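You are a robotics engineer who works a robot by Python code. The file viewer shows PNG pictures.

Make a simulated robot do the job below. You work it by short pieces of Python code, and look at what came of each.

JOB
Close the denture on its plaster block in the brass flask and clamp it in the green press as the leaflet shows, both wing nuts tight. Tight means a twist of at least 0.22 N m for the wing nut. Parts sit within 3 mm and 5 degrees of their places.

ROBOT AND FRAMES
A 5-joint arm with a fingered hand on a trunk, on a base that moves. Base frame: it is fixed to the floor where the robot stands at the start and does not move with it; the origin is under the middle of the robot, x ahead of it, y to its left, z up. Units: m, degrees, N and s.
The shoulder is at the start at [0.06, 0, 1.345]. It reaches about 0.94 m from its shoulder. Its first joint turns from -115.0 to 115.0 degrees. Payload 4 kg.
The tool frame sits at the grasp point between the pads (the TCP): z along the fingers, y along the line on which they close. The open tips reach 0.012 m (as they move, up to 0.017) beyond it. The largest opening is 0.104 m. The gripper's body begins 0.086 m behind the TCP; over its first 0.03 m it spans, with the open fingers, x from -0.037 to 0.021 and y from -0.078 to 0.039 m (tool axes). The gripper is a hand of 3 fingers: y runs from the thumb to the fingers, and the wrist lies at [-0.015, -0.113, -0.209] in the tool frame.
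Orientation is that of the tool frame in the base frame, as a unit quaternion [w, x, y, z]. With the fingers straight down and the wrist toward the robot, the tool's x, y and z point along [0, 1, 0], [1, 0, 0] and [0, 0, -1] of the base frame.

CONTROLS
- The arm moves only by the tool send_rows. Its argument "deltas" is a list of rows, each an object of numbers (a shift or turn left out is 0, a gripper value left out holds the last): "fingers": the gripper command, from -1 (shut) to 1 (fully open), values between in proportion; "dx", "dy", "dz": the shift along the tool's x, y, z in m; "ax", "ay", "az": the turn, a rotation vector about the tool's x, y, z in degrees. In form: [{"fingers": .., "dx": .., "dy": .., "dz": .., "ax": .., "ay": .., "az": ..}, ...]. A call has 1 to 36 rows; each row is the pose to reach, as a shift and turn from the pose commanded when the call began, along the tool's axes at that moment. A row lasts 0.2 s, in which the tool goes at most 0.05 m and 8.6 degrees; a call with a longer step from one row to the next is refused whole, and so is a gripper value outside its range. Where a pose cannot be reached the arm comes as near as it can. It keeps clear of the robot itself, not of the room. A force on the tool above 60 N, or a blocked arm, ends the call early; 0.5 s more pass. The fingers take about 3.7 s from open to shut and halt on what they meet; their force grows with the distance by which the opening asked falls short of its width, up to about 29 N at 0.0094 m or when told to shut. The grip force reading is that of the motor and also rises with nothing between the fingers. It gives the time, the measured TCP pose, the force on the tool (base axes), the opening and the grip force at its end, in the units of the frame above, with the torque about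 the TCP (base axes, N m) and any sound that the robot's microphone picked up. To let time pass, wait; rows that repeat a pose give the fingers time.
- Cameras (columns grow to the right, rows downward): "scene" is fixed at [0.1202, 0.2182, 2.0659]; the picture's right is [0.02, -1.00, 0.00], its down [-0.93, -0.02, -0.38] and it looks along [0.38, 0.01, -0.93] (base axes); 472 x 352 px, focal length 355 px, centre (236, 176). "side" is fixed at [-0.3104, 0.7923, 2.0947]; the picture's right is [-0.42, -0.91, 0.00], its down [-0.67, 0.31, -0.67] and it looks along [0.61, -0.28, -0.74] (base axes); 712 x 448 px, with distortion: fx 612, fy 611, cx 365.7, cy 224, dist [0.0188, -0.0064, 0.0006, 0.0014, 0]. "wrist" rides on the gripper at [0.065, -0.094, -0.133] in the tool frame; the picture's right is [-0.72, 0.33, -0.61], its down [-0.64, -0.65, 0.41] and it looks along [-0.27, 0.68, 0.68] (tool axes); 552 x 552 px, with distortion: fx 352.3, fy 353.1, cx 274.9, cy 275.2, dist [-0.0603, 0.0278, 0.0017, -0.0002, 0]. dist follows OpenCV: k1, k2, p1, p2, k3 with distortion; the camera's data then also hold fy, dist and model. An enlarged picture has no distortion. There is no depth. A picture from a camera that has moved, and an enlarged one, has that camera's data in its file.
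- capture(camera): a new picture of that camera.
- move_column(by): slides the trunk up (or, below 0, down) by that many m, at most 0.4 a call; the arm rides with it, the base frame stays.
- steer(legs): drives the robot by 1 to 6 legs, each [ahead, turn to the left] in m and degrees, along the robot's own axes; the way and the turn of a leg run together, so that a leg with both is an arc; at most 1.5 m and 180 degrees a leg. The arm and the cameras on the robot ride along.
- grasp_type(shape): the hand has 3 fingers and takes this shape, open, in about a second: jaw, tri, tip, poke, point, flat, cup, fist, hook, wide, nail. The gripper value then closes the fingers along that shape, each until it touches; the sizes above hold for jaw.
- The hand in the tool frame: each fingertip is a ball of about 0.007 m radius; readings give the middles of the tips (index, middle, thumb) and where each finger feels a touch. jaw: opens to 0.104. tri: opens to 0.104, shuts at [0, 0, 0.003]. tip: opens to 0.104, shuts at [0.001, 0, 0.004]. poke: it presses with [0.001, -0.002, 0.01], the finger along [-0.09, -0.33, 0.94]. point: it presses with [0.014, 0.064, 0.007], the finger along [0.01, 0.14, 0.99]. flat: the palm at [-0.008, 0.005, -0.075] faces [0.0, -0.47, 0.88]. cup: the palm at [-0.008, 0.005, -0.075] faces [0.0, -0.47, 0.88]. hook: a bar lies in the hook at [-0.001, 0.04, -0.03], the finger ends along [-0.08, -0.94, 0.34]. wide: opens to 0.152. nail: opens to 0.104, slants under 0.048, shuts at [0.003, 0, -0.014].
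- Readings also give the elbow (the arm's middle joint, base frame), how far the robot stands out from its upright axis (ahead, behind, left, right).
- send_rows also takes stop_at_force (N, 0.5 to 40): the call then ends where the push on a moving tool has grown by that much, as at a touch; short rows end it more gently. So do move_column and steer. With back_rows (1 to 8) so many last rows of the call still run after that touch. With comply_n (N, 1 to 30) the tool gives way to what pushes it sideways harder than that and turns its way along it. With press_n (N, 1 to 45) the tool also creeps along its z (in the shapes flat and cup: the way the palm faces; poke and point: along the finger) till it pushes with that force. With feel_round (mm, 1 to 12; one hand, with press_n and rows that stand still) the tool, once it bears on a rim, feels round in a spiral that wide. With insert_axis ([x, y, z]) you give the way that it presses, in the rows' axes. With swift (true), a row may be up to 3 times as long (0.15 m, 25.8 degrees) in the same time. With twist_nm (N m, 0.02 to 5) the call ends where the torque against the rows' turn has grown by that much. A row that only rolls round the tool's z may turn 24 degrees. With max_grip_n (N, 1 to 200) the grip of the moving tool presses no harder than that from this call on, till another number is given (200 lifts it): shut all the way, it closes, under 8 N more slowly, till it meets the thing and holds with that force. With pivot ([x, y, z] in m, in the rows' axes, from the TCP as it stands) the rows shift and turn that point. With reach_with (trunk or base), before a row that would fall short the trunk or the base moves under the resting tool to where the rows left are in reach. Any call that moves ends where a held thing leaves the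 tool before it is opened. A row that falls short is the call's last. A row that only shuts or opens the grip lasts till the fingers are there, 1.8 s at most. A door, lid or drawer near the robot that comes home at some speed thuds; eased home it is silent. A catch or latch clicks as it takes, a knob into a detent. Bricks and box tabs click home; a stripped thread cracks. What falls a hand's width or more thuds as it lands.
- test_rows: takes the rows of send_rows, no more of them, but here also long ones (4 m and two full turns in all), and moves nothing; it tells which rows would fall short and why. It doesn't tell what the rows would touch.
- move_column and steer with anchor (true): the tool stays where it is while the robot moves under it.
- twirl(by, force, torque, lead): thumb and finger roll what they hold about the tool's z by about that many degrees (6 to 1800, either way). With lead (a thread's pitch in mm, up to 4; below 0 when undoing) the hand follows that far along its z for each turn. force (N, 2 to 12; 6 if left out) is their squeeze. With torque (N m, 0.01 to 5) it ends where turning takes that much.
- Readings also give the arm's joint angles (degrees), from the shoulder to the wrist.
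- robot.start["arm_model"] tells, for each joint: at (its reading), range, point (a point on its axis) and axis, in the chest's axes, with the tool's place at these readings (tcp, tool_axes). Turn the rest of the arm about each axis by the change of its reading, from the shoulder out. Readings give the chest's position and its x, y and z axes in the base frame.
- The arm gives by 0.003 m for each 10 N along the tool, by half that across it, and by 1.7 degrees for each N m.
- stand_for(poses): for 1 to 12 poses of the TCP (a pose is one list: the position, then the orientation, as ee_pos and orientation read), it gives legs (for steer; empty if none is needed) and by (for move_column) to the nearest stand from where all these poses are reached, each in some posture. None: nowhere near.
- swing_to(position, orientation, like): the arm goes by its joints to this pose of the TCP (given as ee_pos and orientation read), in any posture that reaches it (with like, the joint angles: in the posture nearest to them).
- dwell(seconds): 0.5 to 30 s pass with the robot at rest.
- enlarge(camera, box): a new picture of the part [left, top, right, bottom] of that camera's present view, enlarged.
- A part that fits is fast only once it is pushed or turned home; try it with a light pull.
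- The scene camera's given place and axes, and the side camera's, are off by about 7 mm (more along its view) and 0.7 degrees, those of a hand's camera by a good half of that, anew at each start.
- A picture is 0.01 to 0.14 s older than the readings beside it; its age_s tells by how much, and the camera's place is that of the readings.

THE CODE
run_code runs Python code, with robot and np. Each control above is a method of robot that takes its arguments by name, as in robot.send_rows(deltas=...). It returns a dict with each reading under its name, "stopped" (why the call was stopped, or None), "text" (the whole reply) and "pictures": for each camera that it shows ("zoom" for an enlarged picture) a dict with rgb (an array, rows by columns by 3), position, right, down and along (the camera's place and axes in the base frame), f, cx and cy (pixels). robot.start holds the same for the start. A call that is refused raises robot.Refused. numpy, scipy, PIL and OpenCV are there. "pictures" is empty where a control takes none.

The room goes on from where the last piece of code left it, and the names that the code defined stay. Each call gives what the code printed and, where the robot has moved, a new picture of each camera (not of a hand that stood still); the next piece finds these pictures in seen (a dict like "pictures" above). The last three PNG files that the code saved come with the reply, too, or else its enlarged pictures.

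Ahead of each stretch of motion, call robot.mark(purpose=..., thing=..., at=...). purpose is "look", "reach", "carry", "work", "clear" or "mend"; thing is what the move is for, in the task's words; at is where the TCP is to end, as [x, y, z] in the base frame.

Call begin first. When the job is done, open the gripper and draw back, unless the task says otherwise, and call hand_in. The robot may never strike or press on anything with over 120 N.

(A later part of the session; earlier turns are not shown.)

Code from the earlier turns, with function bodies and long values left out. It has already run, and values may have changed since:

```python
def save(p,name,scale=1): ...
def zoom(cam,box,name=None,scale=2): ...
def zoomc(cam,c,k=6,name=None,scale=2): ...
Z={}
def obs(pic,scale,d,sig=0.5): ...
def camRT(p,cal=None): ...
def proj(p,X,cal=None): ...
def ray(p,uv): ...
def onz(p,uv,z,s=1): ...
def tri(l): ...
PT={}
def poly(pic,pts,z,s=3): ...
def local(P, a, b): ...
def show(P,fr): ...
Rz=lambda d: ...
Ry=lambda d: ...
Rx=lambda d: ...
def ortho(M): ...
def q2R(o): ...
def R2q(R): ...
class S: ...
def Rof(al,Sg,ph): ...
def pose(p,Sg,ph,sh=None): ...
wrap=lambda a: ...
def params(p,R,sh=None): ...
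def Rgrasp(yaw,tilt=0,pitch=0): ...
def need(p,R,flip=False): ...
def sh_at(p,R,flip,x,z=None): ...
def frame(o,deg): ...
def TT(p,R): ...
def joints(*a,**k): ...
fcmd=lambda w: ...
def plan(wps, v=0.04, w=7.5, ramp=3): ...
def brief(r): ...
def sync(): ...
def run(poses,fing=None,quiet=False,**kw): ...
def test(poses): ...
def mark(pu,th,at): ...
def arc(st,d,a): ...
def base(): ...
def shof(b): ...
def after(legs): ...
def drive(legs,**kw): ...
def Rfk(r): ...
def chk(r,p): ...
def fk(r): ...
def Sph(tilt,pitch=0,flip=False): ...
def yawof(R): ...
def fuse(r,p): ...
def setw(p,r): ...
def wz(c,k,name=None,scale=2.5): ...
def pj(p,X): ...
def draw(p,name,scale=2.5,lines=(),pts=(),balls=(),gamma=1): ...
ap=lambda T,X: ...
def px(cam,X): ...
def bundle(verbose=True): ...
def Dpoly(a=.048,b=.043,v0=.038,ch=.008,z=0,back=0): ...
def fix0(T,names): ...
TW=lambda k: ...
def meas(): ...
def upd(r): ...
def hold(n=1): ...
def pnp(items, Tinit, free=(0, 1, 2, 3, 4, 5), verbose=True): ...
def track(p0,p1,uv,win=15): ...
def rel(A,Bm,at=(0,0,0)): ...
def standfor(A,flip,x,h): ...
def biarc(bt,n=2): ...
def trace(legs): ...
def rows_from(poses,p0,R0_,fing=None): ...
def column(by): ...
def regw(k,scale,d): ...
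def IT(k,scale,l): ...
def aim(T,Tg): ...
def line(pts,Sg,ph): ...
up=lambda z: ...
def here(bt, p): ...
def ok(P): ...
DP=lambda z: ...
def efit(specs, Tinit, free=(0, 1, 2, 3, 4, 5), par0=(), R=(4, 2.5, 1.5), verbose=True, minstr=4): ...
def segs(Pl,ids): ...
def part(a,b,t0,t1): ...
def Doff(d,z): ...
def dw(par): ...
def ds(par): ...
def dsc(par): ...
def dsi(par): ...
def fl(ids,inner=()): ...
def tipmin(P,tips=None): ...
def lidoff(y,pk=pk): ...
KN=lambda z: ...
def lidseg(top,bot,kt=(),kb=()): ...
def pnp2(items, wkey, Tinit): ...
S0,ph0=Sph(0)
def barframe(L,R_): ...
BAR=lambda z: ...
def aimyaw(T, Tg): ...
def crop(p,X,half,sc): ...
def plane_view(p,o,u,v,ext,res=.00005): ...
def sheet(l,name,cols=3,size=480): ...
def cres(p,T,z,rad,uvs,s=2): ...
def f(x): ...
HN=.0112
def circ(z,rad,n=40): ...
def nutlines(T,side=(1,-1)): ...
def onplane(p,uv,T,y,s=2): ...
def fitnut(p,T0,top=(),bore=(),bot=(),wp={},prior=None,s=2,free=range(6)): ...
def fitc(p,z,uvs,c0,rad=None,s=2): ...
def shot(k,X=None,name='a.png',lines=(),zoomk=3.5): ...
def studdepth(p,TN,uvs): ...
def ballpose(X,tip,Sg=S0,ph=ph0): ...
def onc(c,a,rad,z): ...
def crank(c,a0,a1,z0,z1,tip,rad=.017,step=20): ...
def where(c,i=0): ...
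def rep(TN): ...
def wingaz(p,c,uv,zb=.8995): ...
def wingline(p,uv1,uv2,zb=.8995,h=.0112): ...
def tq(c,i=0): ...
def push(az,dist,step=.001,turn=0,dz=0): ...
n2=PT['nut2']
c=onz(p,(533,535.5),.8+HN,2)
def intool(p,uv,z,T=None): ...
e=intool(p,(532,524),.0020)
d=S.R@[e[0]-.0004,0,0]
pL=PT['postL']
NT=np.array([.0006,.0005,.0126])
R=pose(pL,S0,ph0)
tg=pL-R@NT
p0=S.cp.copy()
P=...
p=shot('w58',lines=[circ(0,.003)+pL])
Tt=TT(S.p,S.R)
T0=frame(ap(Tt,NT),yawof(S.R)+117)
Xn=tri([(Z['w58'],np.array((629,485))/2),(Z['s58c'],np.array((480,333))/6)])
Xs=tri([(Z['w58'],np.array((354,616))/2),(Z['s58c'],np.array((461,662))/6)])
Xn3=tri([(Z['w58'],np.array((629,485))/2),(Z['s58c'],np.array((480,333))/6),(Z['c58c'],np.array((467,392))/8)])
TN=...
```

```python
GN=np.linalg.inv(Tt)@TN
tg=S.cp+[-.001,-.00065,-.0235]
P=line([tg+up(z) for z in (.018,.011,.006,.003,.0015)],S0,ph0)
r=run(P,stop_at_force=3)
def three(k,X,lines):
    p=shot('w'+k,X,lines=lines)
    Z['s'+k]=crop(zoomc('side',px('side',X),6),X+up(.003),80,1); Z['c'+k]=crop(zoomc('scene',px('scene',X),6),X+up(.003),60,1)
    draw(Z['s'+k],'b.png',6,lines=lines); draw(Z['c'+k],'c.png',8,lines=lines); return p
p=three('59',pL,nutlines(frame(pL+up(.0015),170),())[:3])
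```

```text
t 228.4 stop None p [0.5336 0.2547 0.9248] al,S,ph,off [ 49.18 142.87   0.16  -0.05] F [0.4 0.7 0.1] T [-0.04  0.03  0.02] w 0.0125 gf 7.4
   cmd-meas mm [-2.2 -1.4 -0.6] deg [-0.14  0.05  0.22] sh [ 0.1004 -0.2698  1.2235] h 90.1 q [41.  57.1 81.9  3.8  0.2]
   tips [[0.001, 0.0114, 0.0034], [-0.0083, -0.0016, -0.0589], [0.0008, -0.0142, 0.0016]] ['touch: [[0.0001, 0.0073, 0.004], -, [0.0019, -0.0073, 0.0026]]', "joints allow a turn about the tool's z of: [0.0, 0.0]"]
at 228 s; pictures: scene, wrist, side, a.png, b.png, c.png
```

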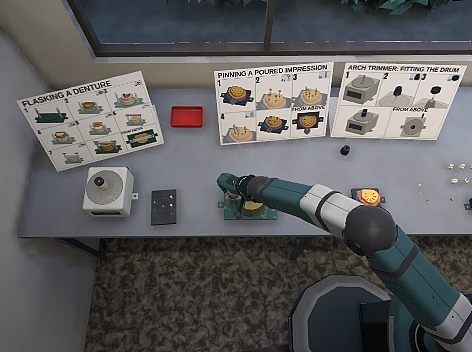

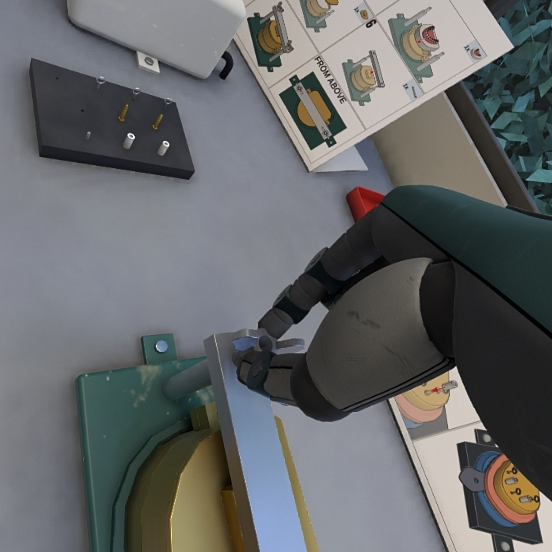

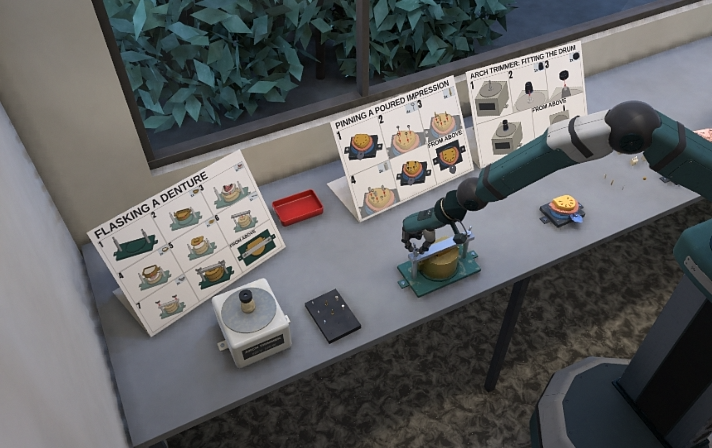

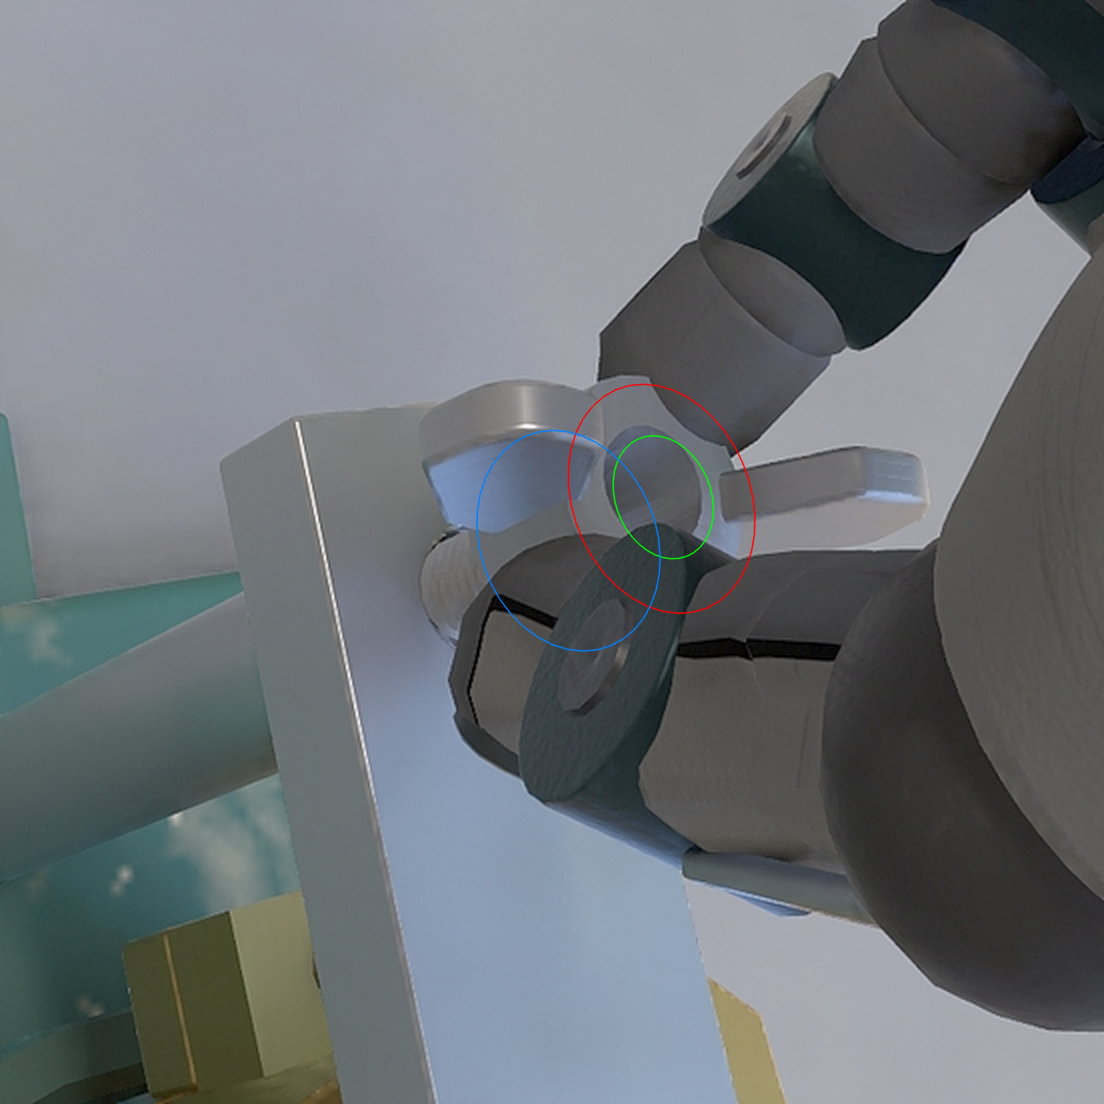

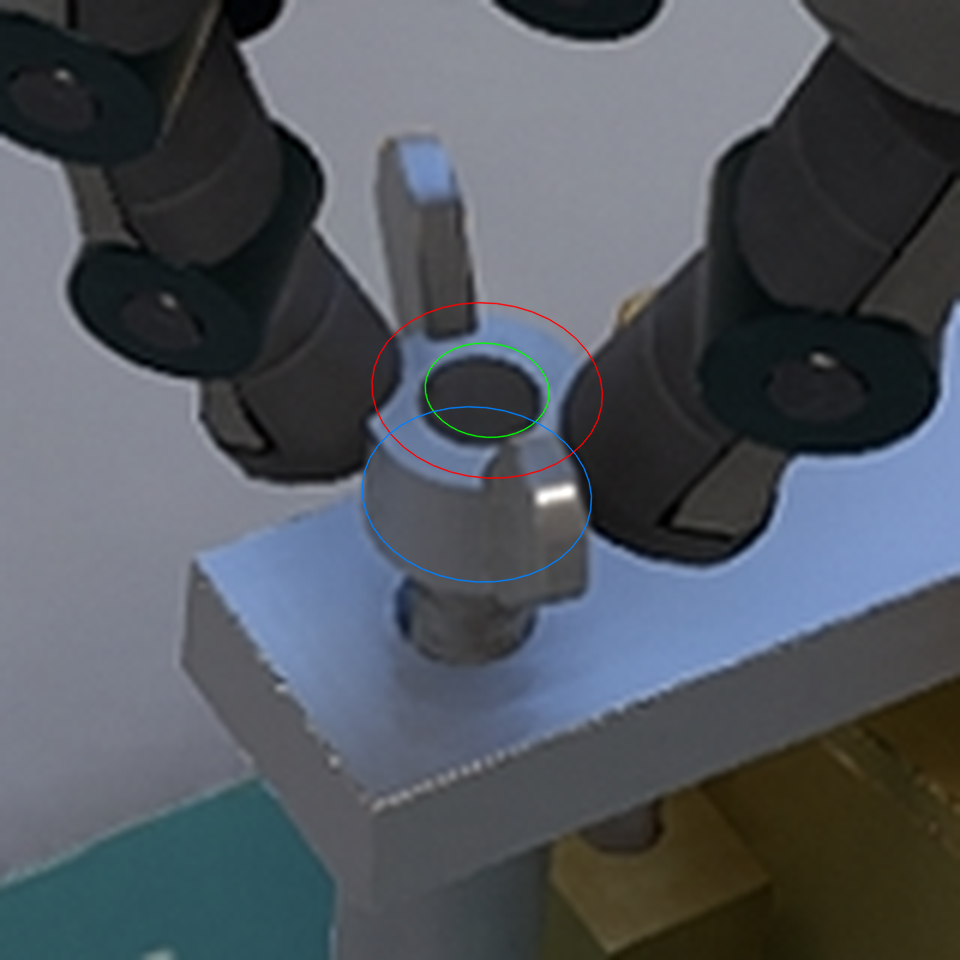

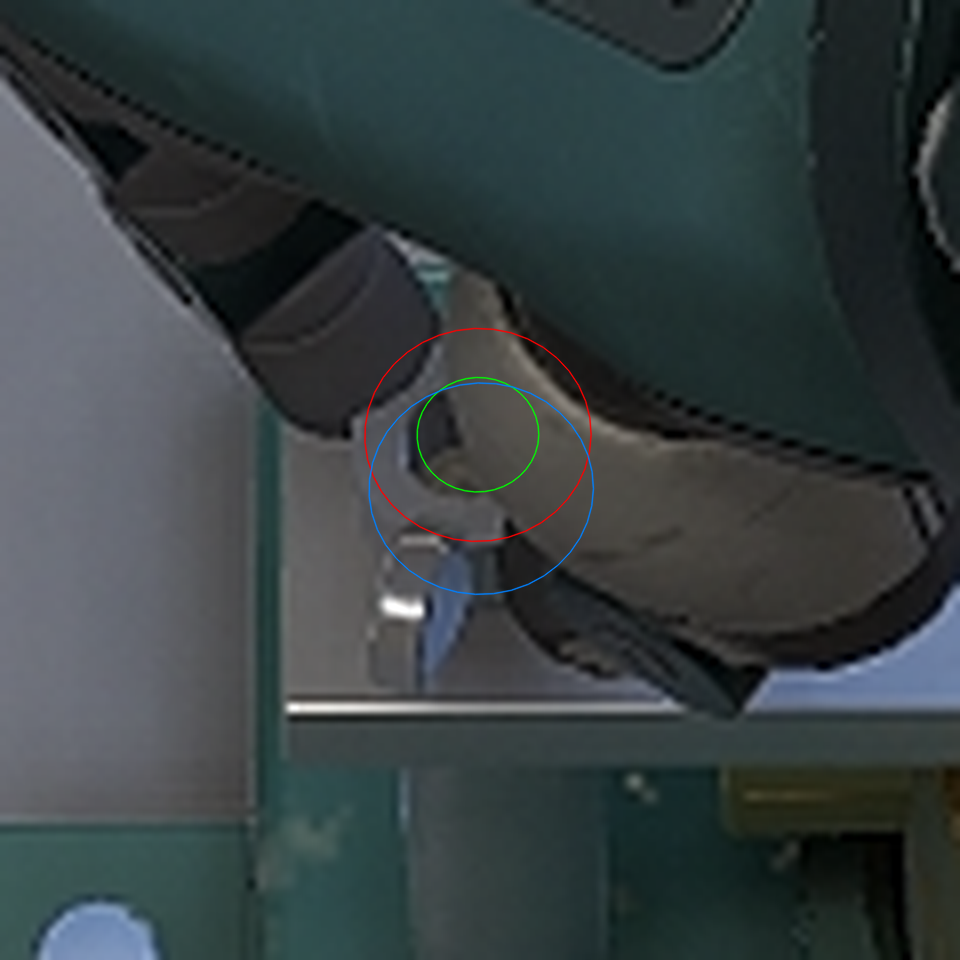

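```python
tg=tg+[.0002,-.0007,0]
P=line([tg+up(z) for z in [.0012,.0006]+list(np.arange(-.0003,-.0105,-.001))],S0,ph0)
r=run(P,stop_at_force=3)
p=three('60',pL,nutlines(frame(pL-up(.0076),170),())[:3])
```

```text
t 231.3 stop stopped in row 12: the force on the tool changed by as much as was asked; the commanded pose now lies on the row's line, as far along as the tool got p [0.5336 0.254  0.9168] al,S,ph,off [ 49.18 142.83   0.19  -0.05] F [ 3.3 -0.3 -1.3] T [ 0.02 -0.02  0.02] w 0.0122 gf 7.1
   cmd-meas mm [-2.  -1.4 -4.4] deg [-0.18  0.06  0.18] sh [ 0.1009 -0.2699  1.2235] h 90.1 q [41.  58.  81.8  3.   0.2]
   tips [[0.001, 0.0114, 0.0034], [-0.0083, -0.0016, -0.0589], [0.0013, -0.0128, 0.0031]] ['touch: [[0.0012, 0.0072, 0.0044], -, [0.0015, -0.0082, 0.0021]]', "joints allow a turn about the tool's z of: [0.0, 0.0]", "stopped in row 12: the force on the tool changed by as much as was asked; the commanded pose now lies on the row's line, as far along as the tool got"]
at 231 s; pictures: scene, wrist, side, a.png, b.png, c.png
```

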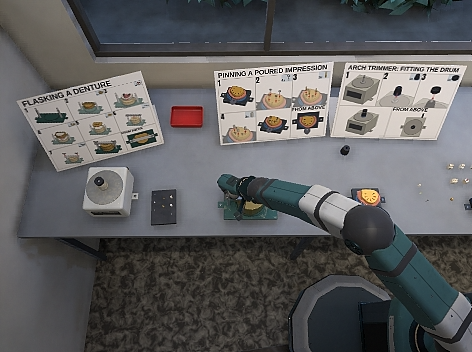

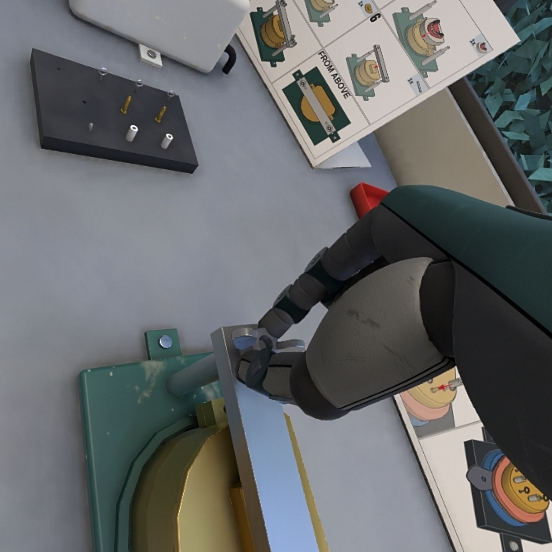

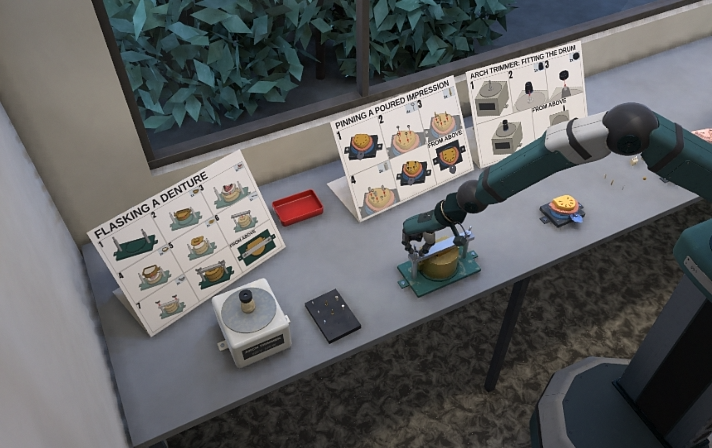

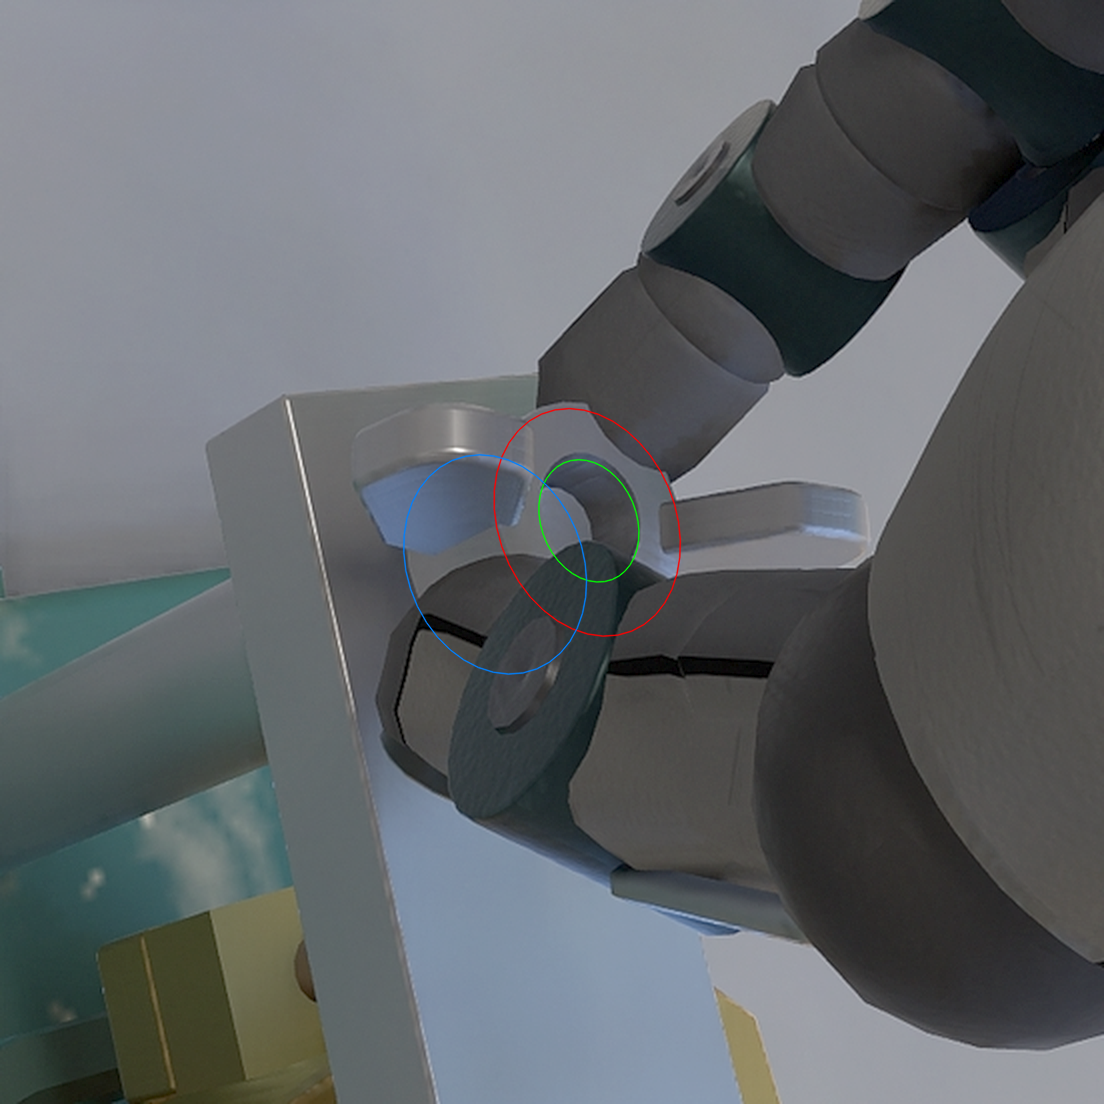

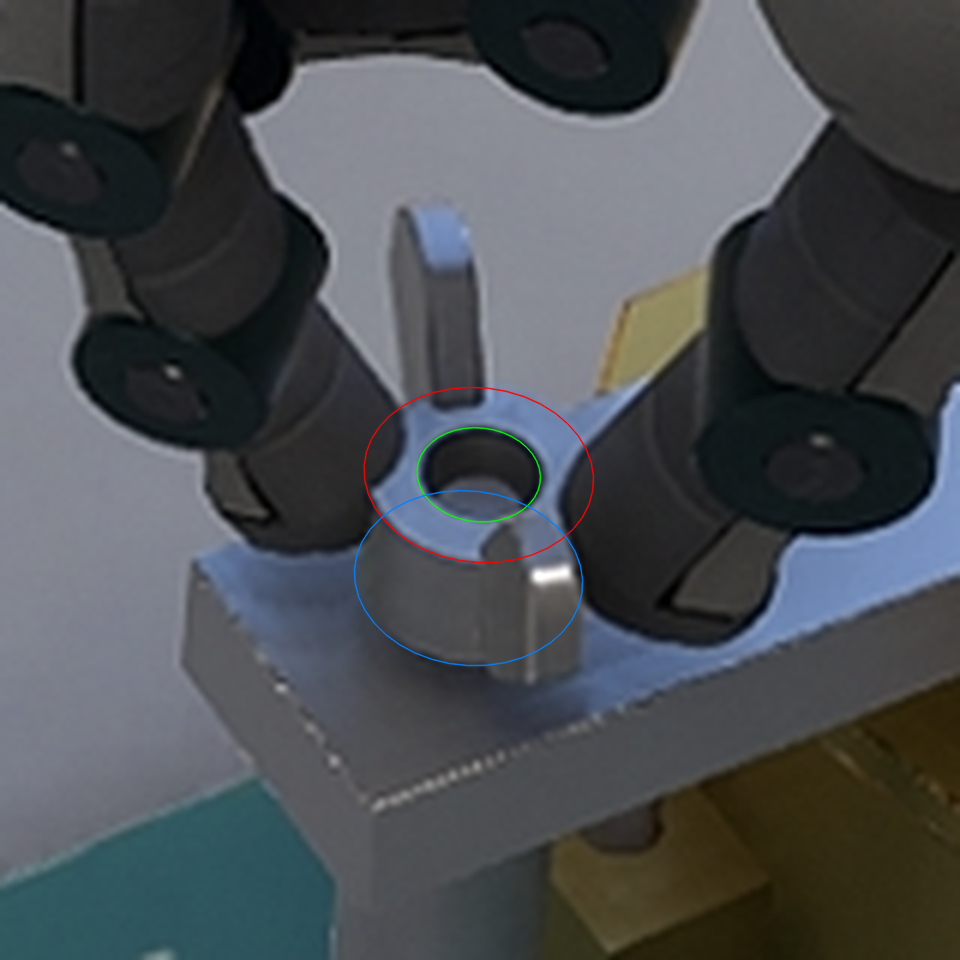

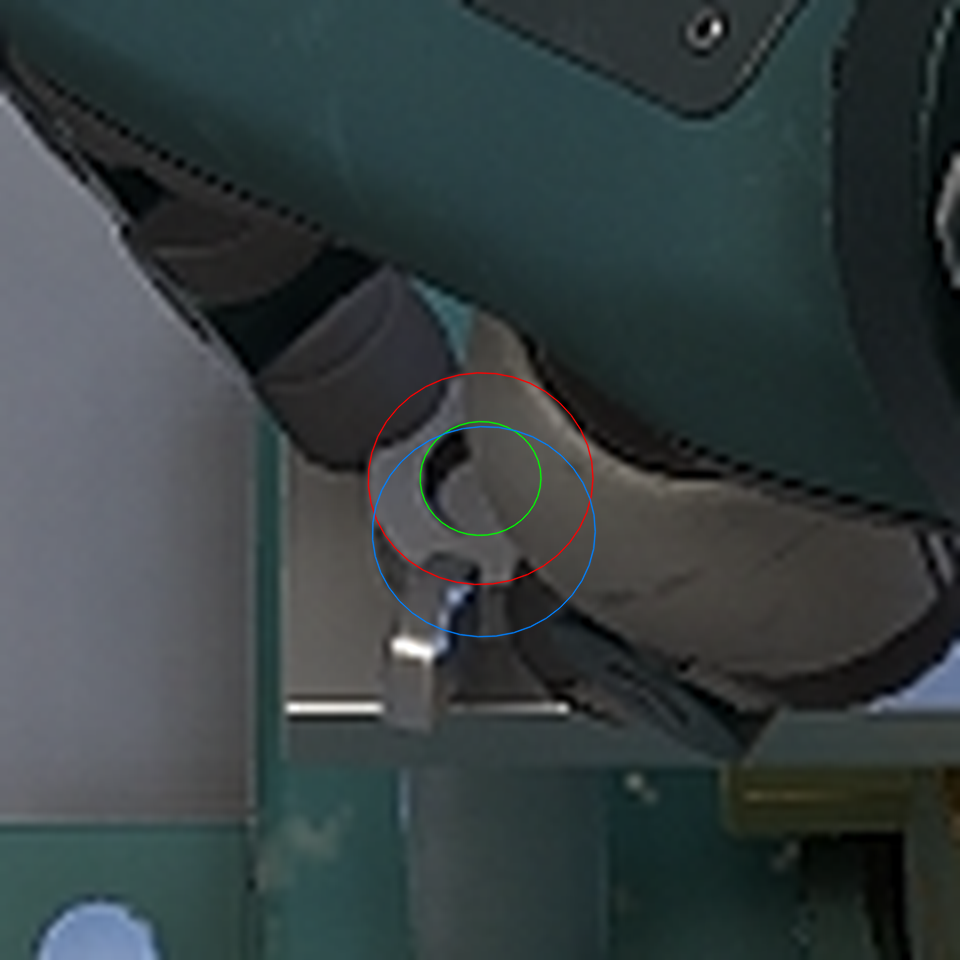

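```python
cL=np.array([.5323,.2548,.9116]); a0=55; IX=np.array([0,.0325,.0041])
e=ballpose(onc(cL,a0,.0175,.9174),IX)
P=[(S.cp+(e[0]-S.cp)*k,pose(S.cp+(e[0]-S.cp)*k,S0,ph0)) for k in (0,0,0,.06,.22,.42,.62,.83,1)]
mark('work','wing nut',e[0])
r=run(P,fcmd(.05)); where(cL)
S.cp=(S.cp+2*S.p)/3
P=crank(cL,a0,a0-630,.9174,.9158,IX,rad=.0168,step=17.5)
if ok(P) and not r['stopped']:
    mark('work','wing nut',P[-1][0])
    r=run(P,stop_at_force=7); where(cL)
p=three('61',cL,[circ(0,.003)+pL])
```

```text
t 233.4 stop None p [0.5208 0.2441 0.9211] al,S,ph,off [ 49.41 142.92   0.05   0.  ] F [ 0.7 -0.8 -0.8] T [-0.01 -0.01  0.02] w 0.0495 gf 0.0
   cmd-meas mm [0.4 0.3 0.4] deg [-0.09  0.03  0.06] sh [ 0.1004 -0.27    1.2235] h 90.1 q [40.7 55.6 86.   1.3  0.1]
   tips [[0.0, 0.0315, 0.0039], [-0.0092, -0.0041, -0.0471], [0.0002, -0.0331, 0.0021]] ["joints allow a turn about the tool's z of: [0.0, 0.0]"]
tip r 16.0 az 55.6 z 0.9173  torque about stud 0.037
36 rows [39.4603 51.6756 86.0834 -3.4586  0.0021  0.5253] [42.2886 55.5701 94.6901  1.3632  0.0021  0.5582] True
t 241.1 stop None p [0.4968 0.2389 0.9192] al,S,ph,off [ 50.72 142.95   0.16   0.01] F [-1.6 -1.3  0.8] T [ 0.01 -0.06  0.04] w 0.0488 gf 0.0
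   cmd-meas mm [1.1 0.4 0.7] deg [-0.11 -0.05  0.08] sh [ 0.1002 -0.2701  1.2235] h 90.2 q [39.4 53.6 90.8 -1.4  0.2]
   tips [[0.0006, 0.0305, 0.0045], [-0.0092, -0.0041, -0.0471], [0.0002, -0.0331, 0.0021]] ['touch: [[-0.0021, 0.0415, -0.0033], -, -]', "joints allow a turn about the tool's z of: [0.0, 0.0]"]
tip r 18.5 az 154.1 z 0.9148  torque about stud 0.061
at 242 s; pictures: scene, wrist, side, a.png, b.png, c.png
```

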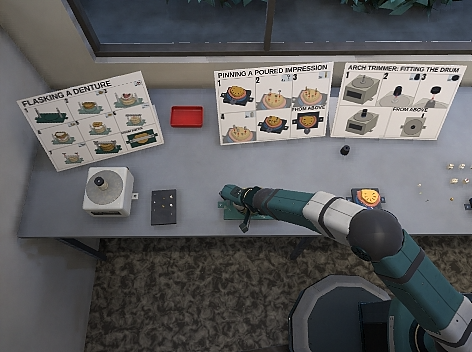

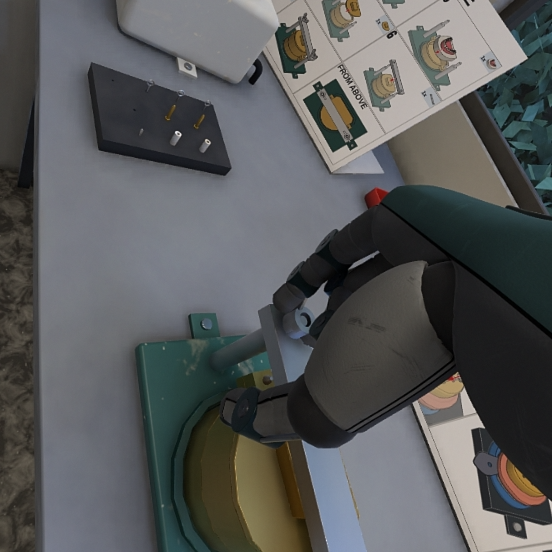

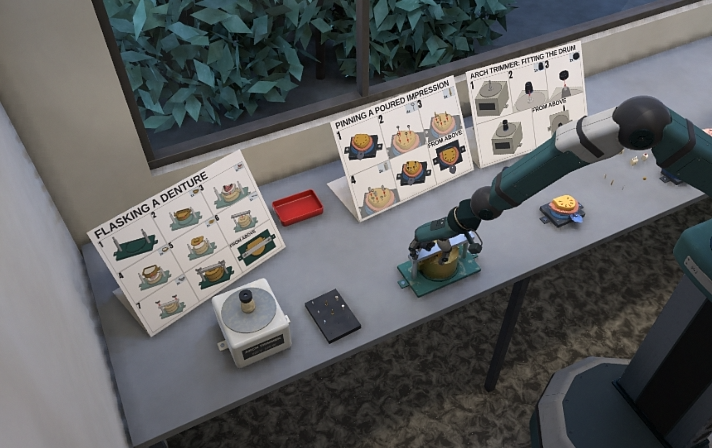

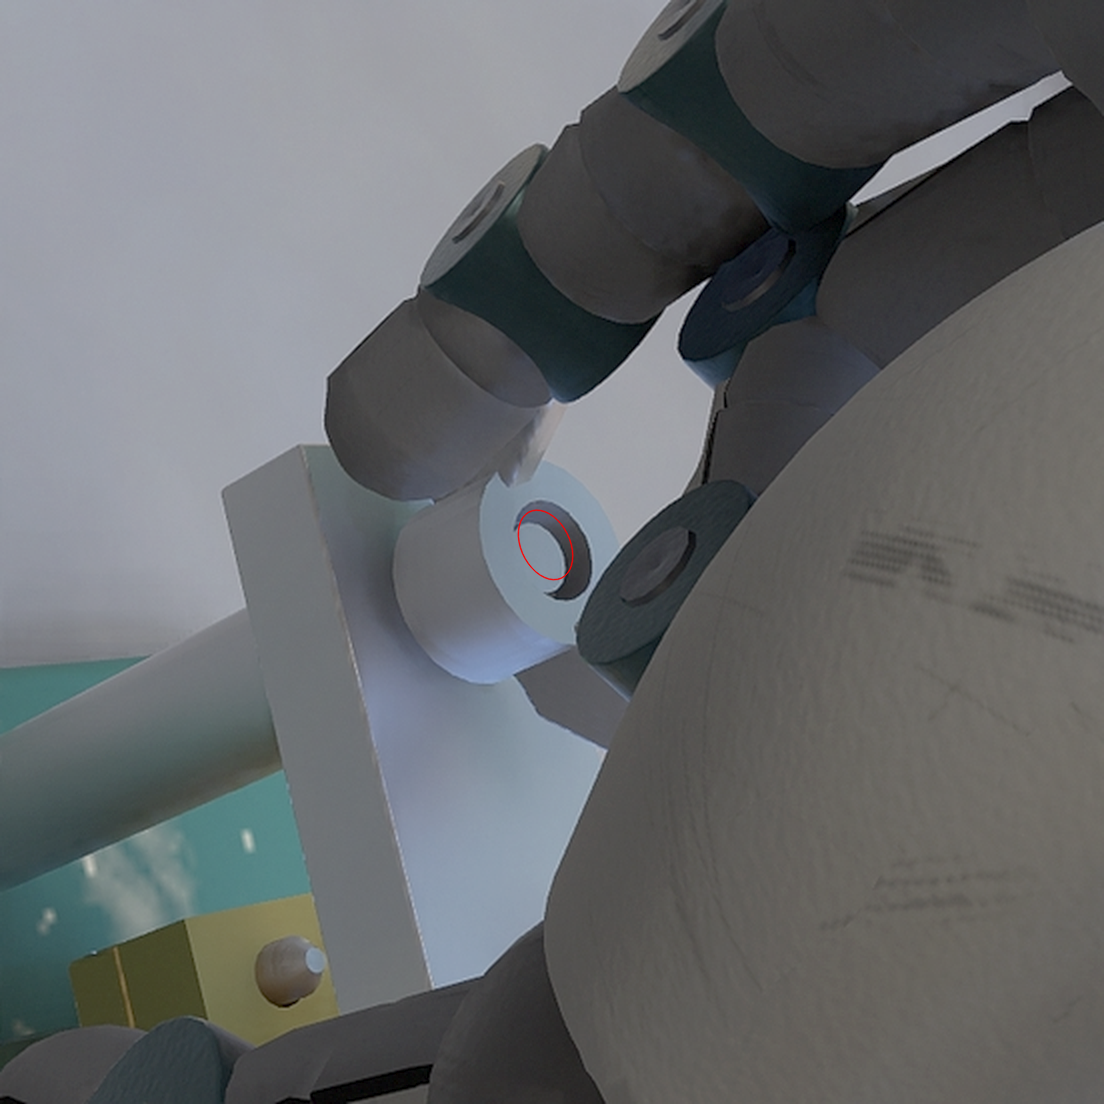

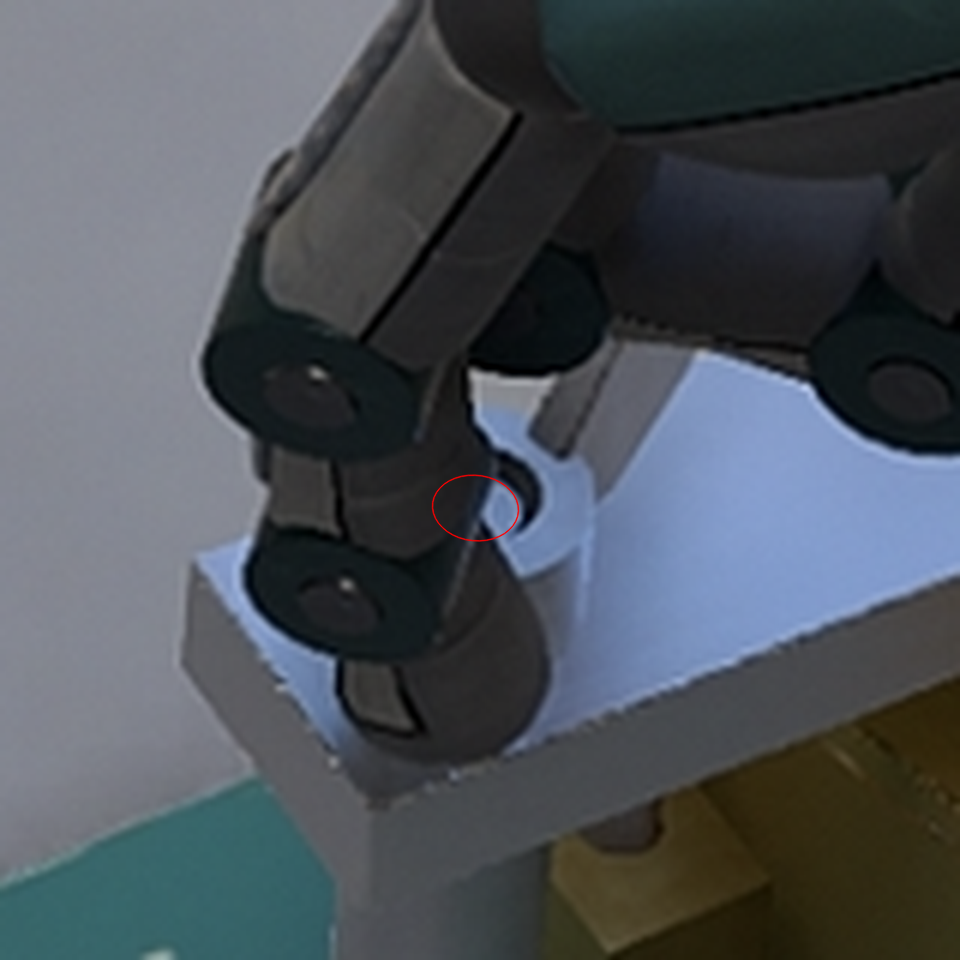

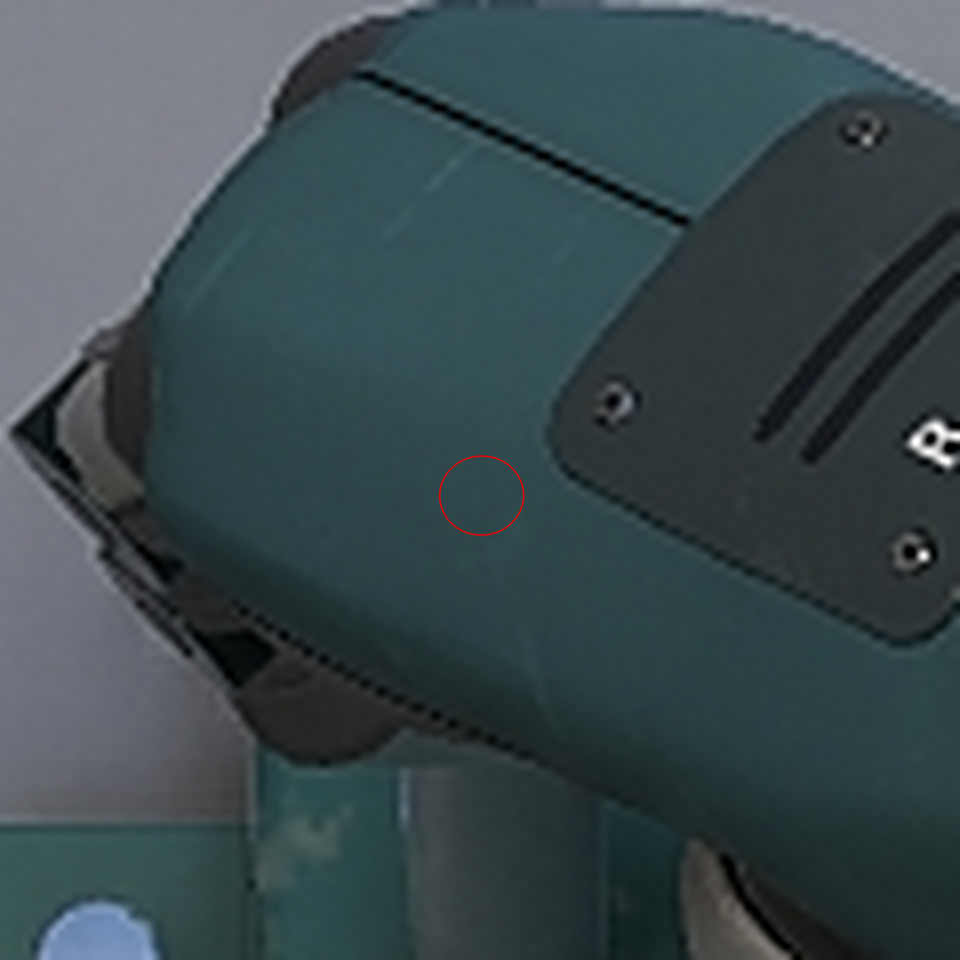

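```python
a1=a0-630
P=crank(cL,a1,a1-630,.9160,.9143,IX,rad=.0168,step=17.5)+crank(cL,a1-630,a1-1260,.9143,.9128,IX,rad=.0173,step=17.5)
mark('work','wing nut',ballpose(onc(cL,-74,.017,.913),IX)[0])
r=run(P,stop_at_force=7); tq(cL)
p=three('62',cL,[circ(0,.003)+pL])
```

```text
t 249.3 stop None p [0.5033 0.2151 0.9181] al,S,ph,off [ 48.95 142.94   0.2   -0.  ] F [ 2.6 -0.7  0.6] T [ 0.06 -0.03 -0.07] w 0.0478 gf 0.1
   cmd-meas mm [-1.9  1.4  0.3] deg [-0.12 -0.05  0.33] sh [ 0.1008 -0.2702  1.2235] h 90.1 q [41.2 52.1 94.6 -3.8  0.2]
   tips [[0.0005, 0.0295, 0.0046], [-0.0092, -0.0041, -0.0471], [0.0002, -0.0331, 0.0021]] ['touch: [[0.0061, 0.034, -0.0022], -, -]', "joints allow a turn about the tool's z of: [0.0, 0.0]"]
t 253.8 stop stopped in row 19: the force on the tool changed by as much as was asked; the commanded pose now lies on the row's line, as far along as the tool got p [0.5225 0.2194 0.9194] al,S,ph,off [ 47.9  142.57  -0.03  -0.03] F [ 4.   6.5 -2.6] T [-0.04  0.06  0.01] w 0.0527 gf 0.1
   cmd-meas mm [ 2.2  1.4 -2.5] deg [-0.29  0.33 -0.09] sh [ 0.1015 -0.2689  1.2235] h 90.1 q [42.2 53.3 91.4 -2.1  0. ]
   tips [[-0.0007, 0.0336, 0.0034], [-0.0092, -0.0041, -0.0471], [0.0002, -0.0331, 0.0021]] ['touch: [[0.0006, 0.0302, 0.0043], -, -]', "joints allow a turn about the tool's z of: [0.0, 0.0]", "stopped in row 19: the force on the tool changed by as much as was asked; the commanded pose now lies on the row's line, as far along as the tool got"]
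tip r 17.1 az -39.6 z 0.9163  torque about stud 0.088
   F [ 4.   6.5 -2.6] touch [[0.0006, 0.0302, 0.0043], None, None]
   contact r 16.1 az -51.6 z 0.9154  r x F 0.115
at 254 s; pictures: scene, wrist, side, a.png, b.png, c.png
```

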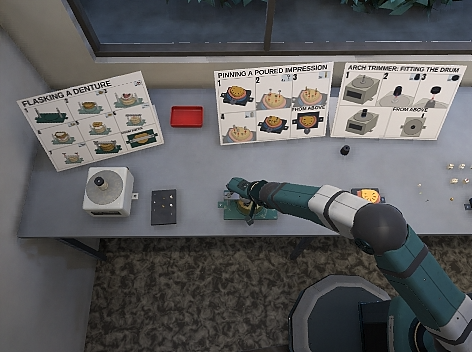

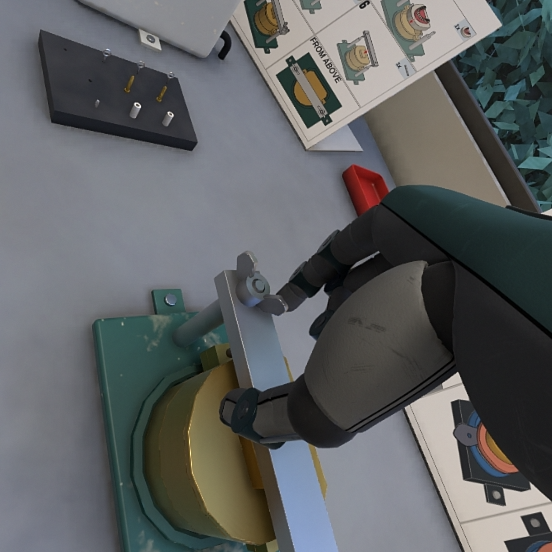

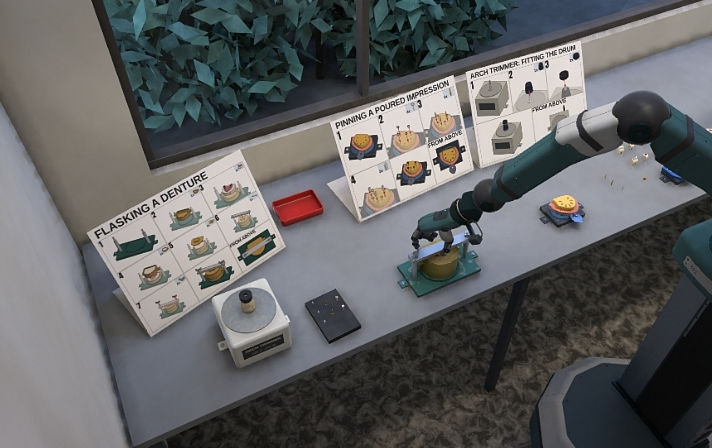

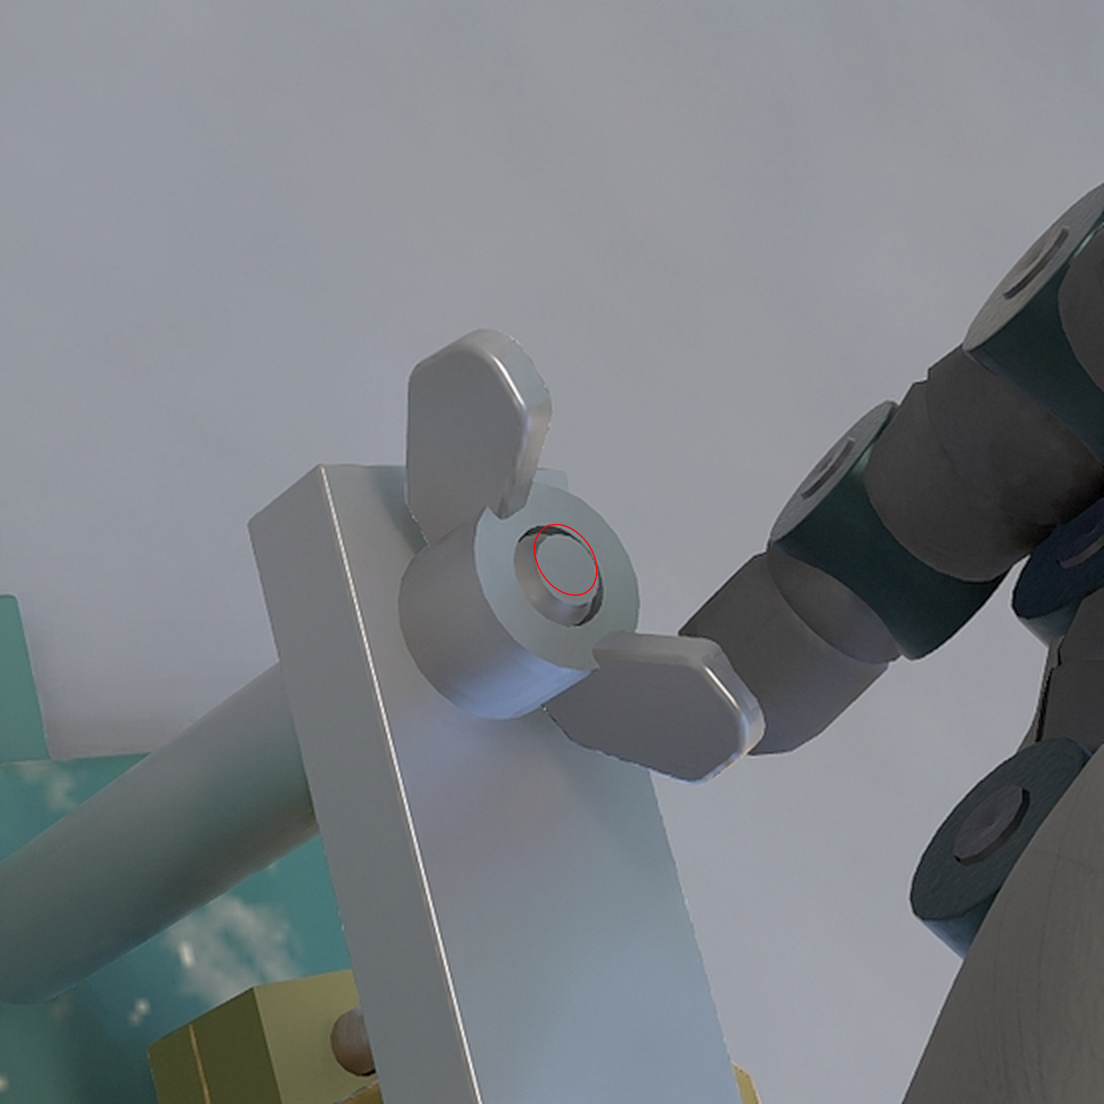

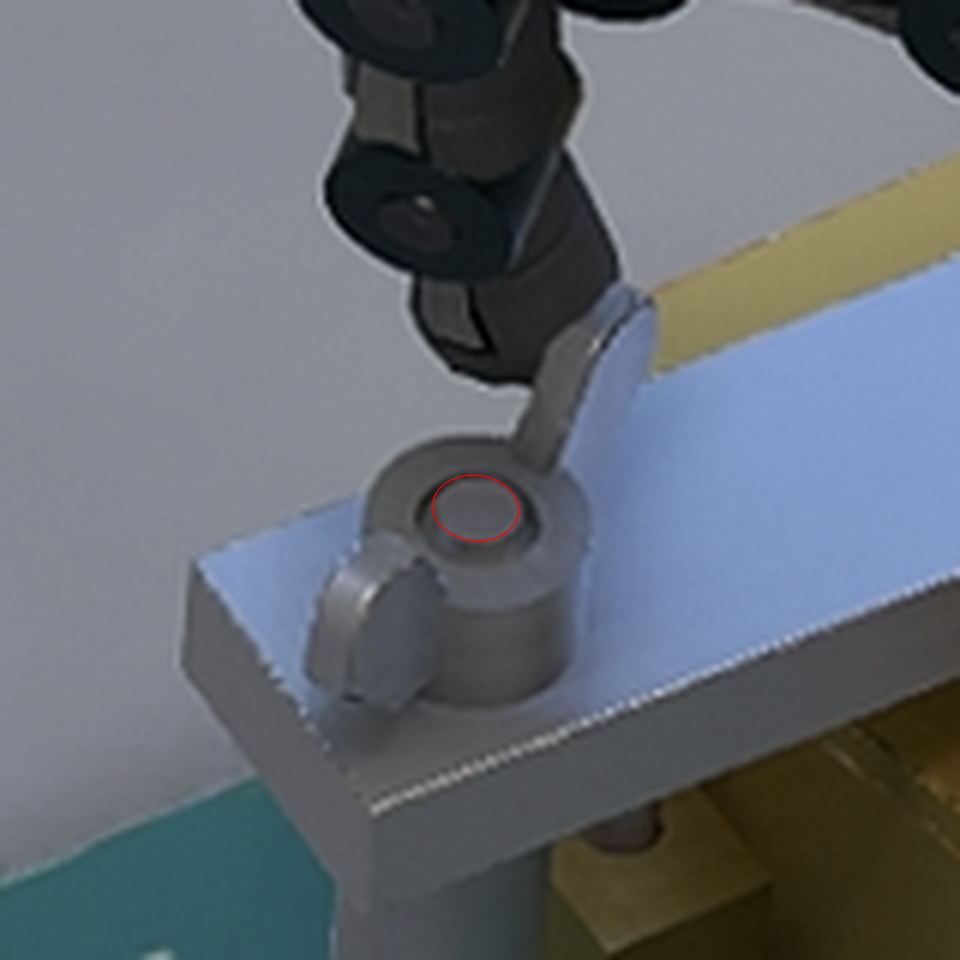

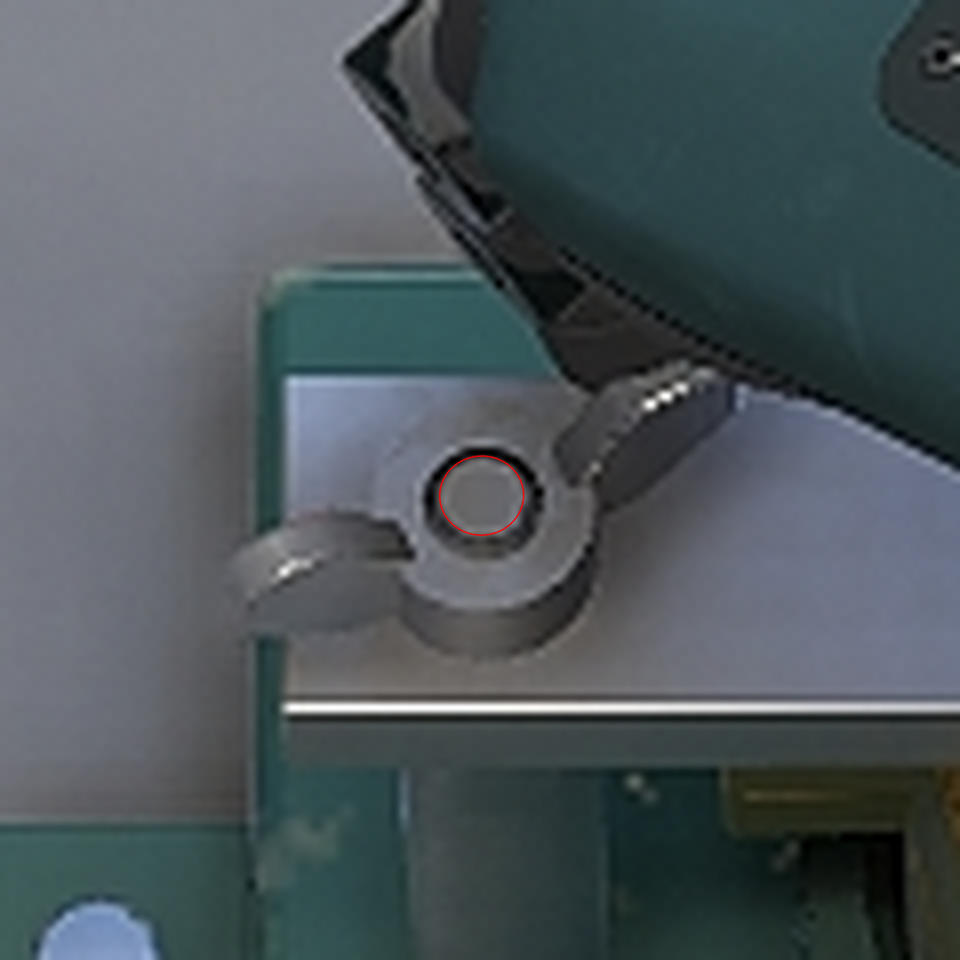

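```python
print(wingline(Z['w62'],(505,385),(725,700),h=.021))
P=push(-168,.011,turn=-16,dz=-.002); P+=[P[-1]]*3
mark('work','wing nut',P[-1][0])
r=run(P,stop_at_force=22); tq(cL)
p=three('63',cL,[circ(0,.003)+pL])
```

```text
[118.5  28.6]
t 256.9 stop None p [0.5183 0.2174 0.9199] al,S,ph,off [ 48.17 142.76   0.3   -0.01] F [16.6  6.4 -0.2] T [ 0.02 -0.07 -0.31] w 0.0526 gf 0.1
   cmd-meas mm [-6.8  1.1 -2.4] deg [-0.3   0.04  0.64] sh [ 0.1022 -0.2704  1.2241] h 90.1 q [42.  52.8 92.5 -2.6  0.2]
   tips [[0.0, 0.0338, 0.0041], [-0.0092, -0.0041, -0.0471], [0.0002, -0.0331, 0.0021]] ['mean force: [16.38, 5.4, -0.95]', 'touch: [[0.0022, 0.0309, 0.0037], -, -]', "joints allow a turn about the tool's z of: [0.0, 0.0]"]
tip r 15.1 az -54.8 z 0.9159  torque about stud 0.222
   F [16.38  5.4  -0.95] touch [[0.0022, 0.0309, 0.0037], None, None]
   contact r 14.0 az -68.5 z 0.9163  r x F 0.241
at 257 s; pictures: scene, wrist, side, a.png, b.png, c.png
```

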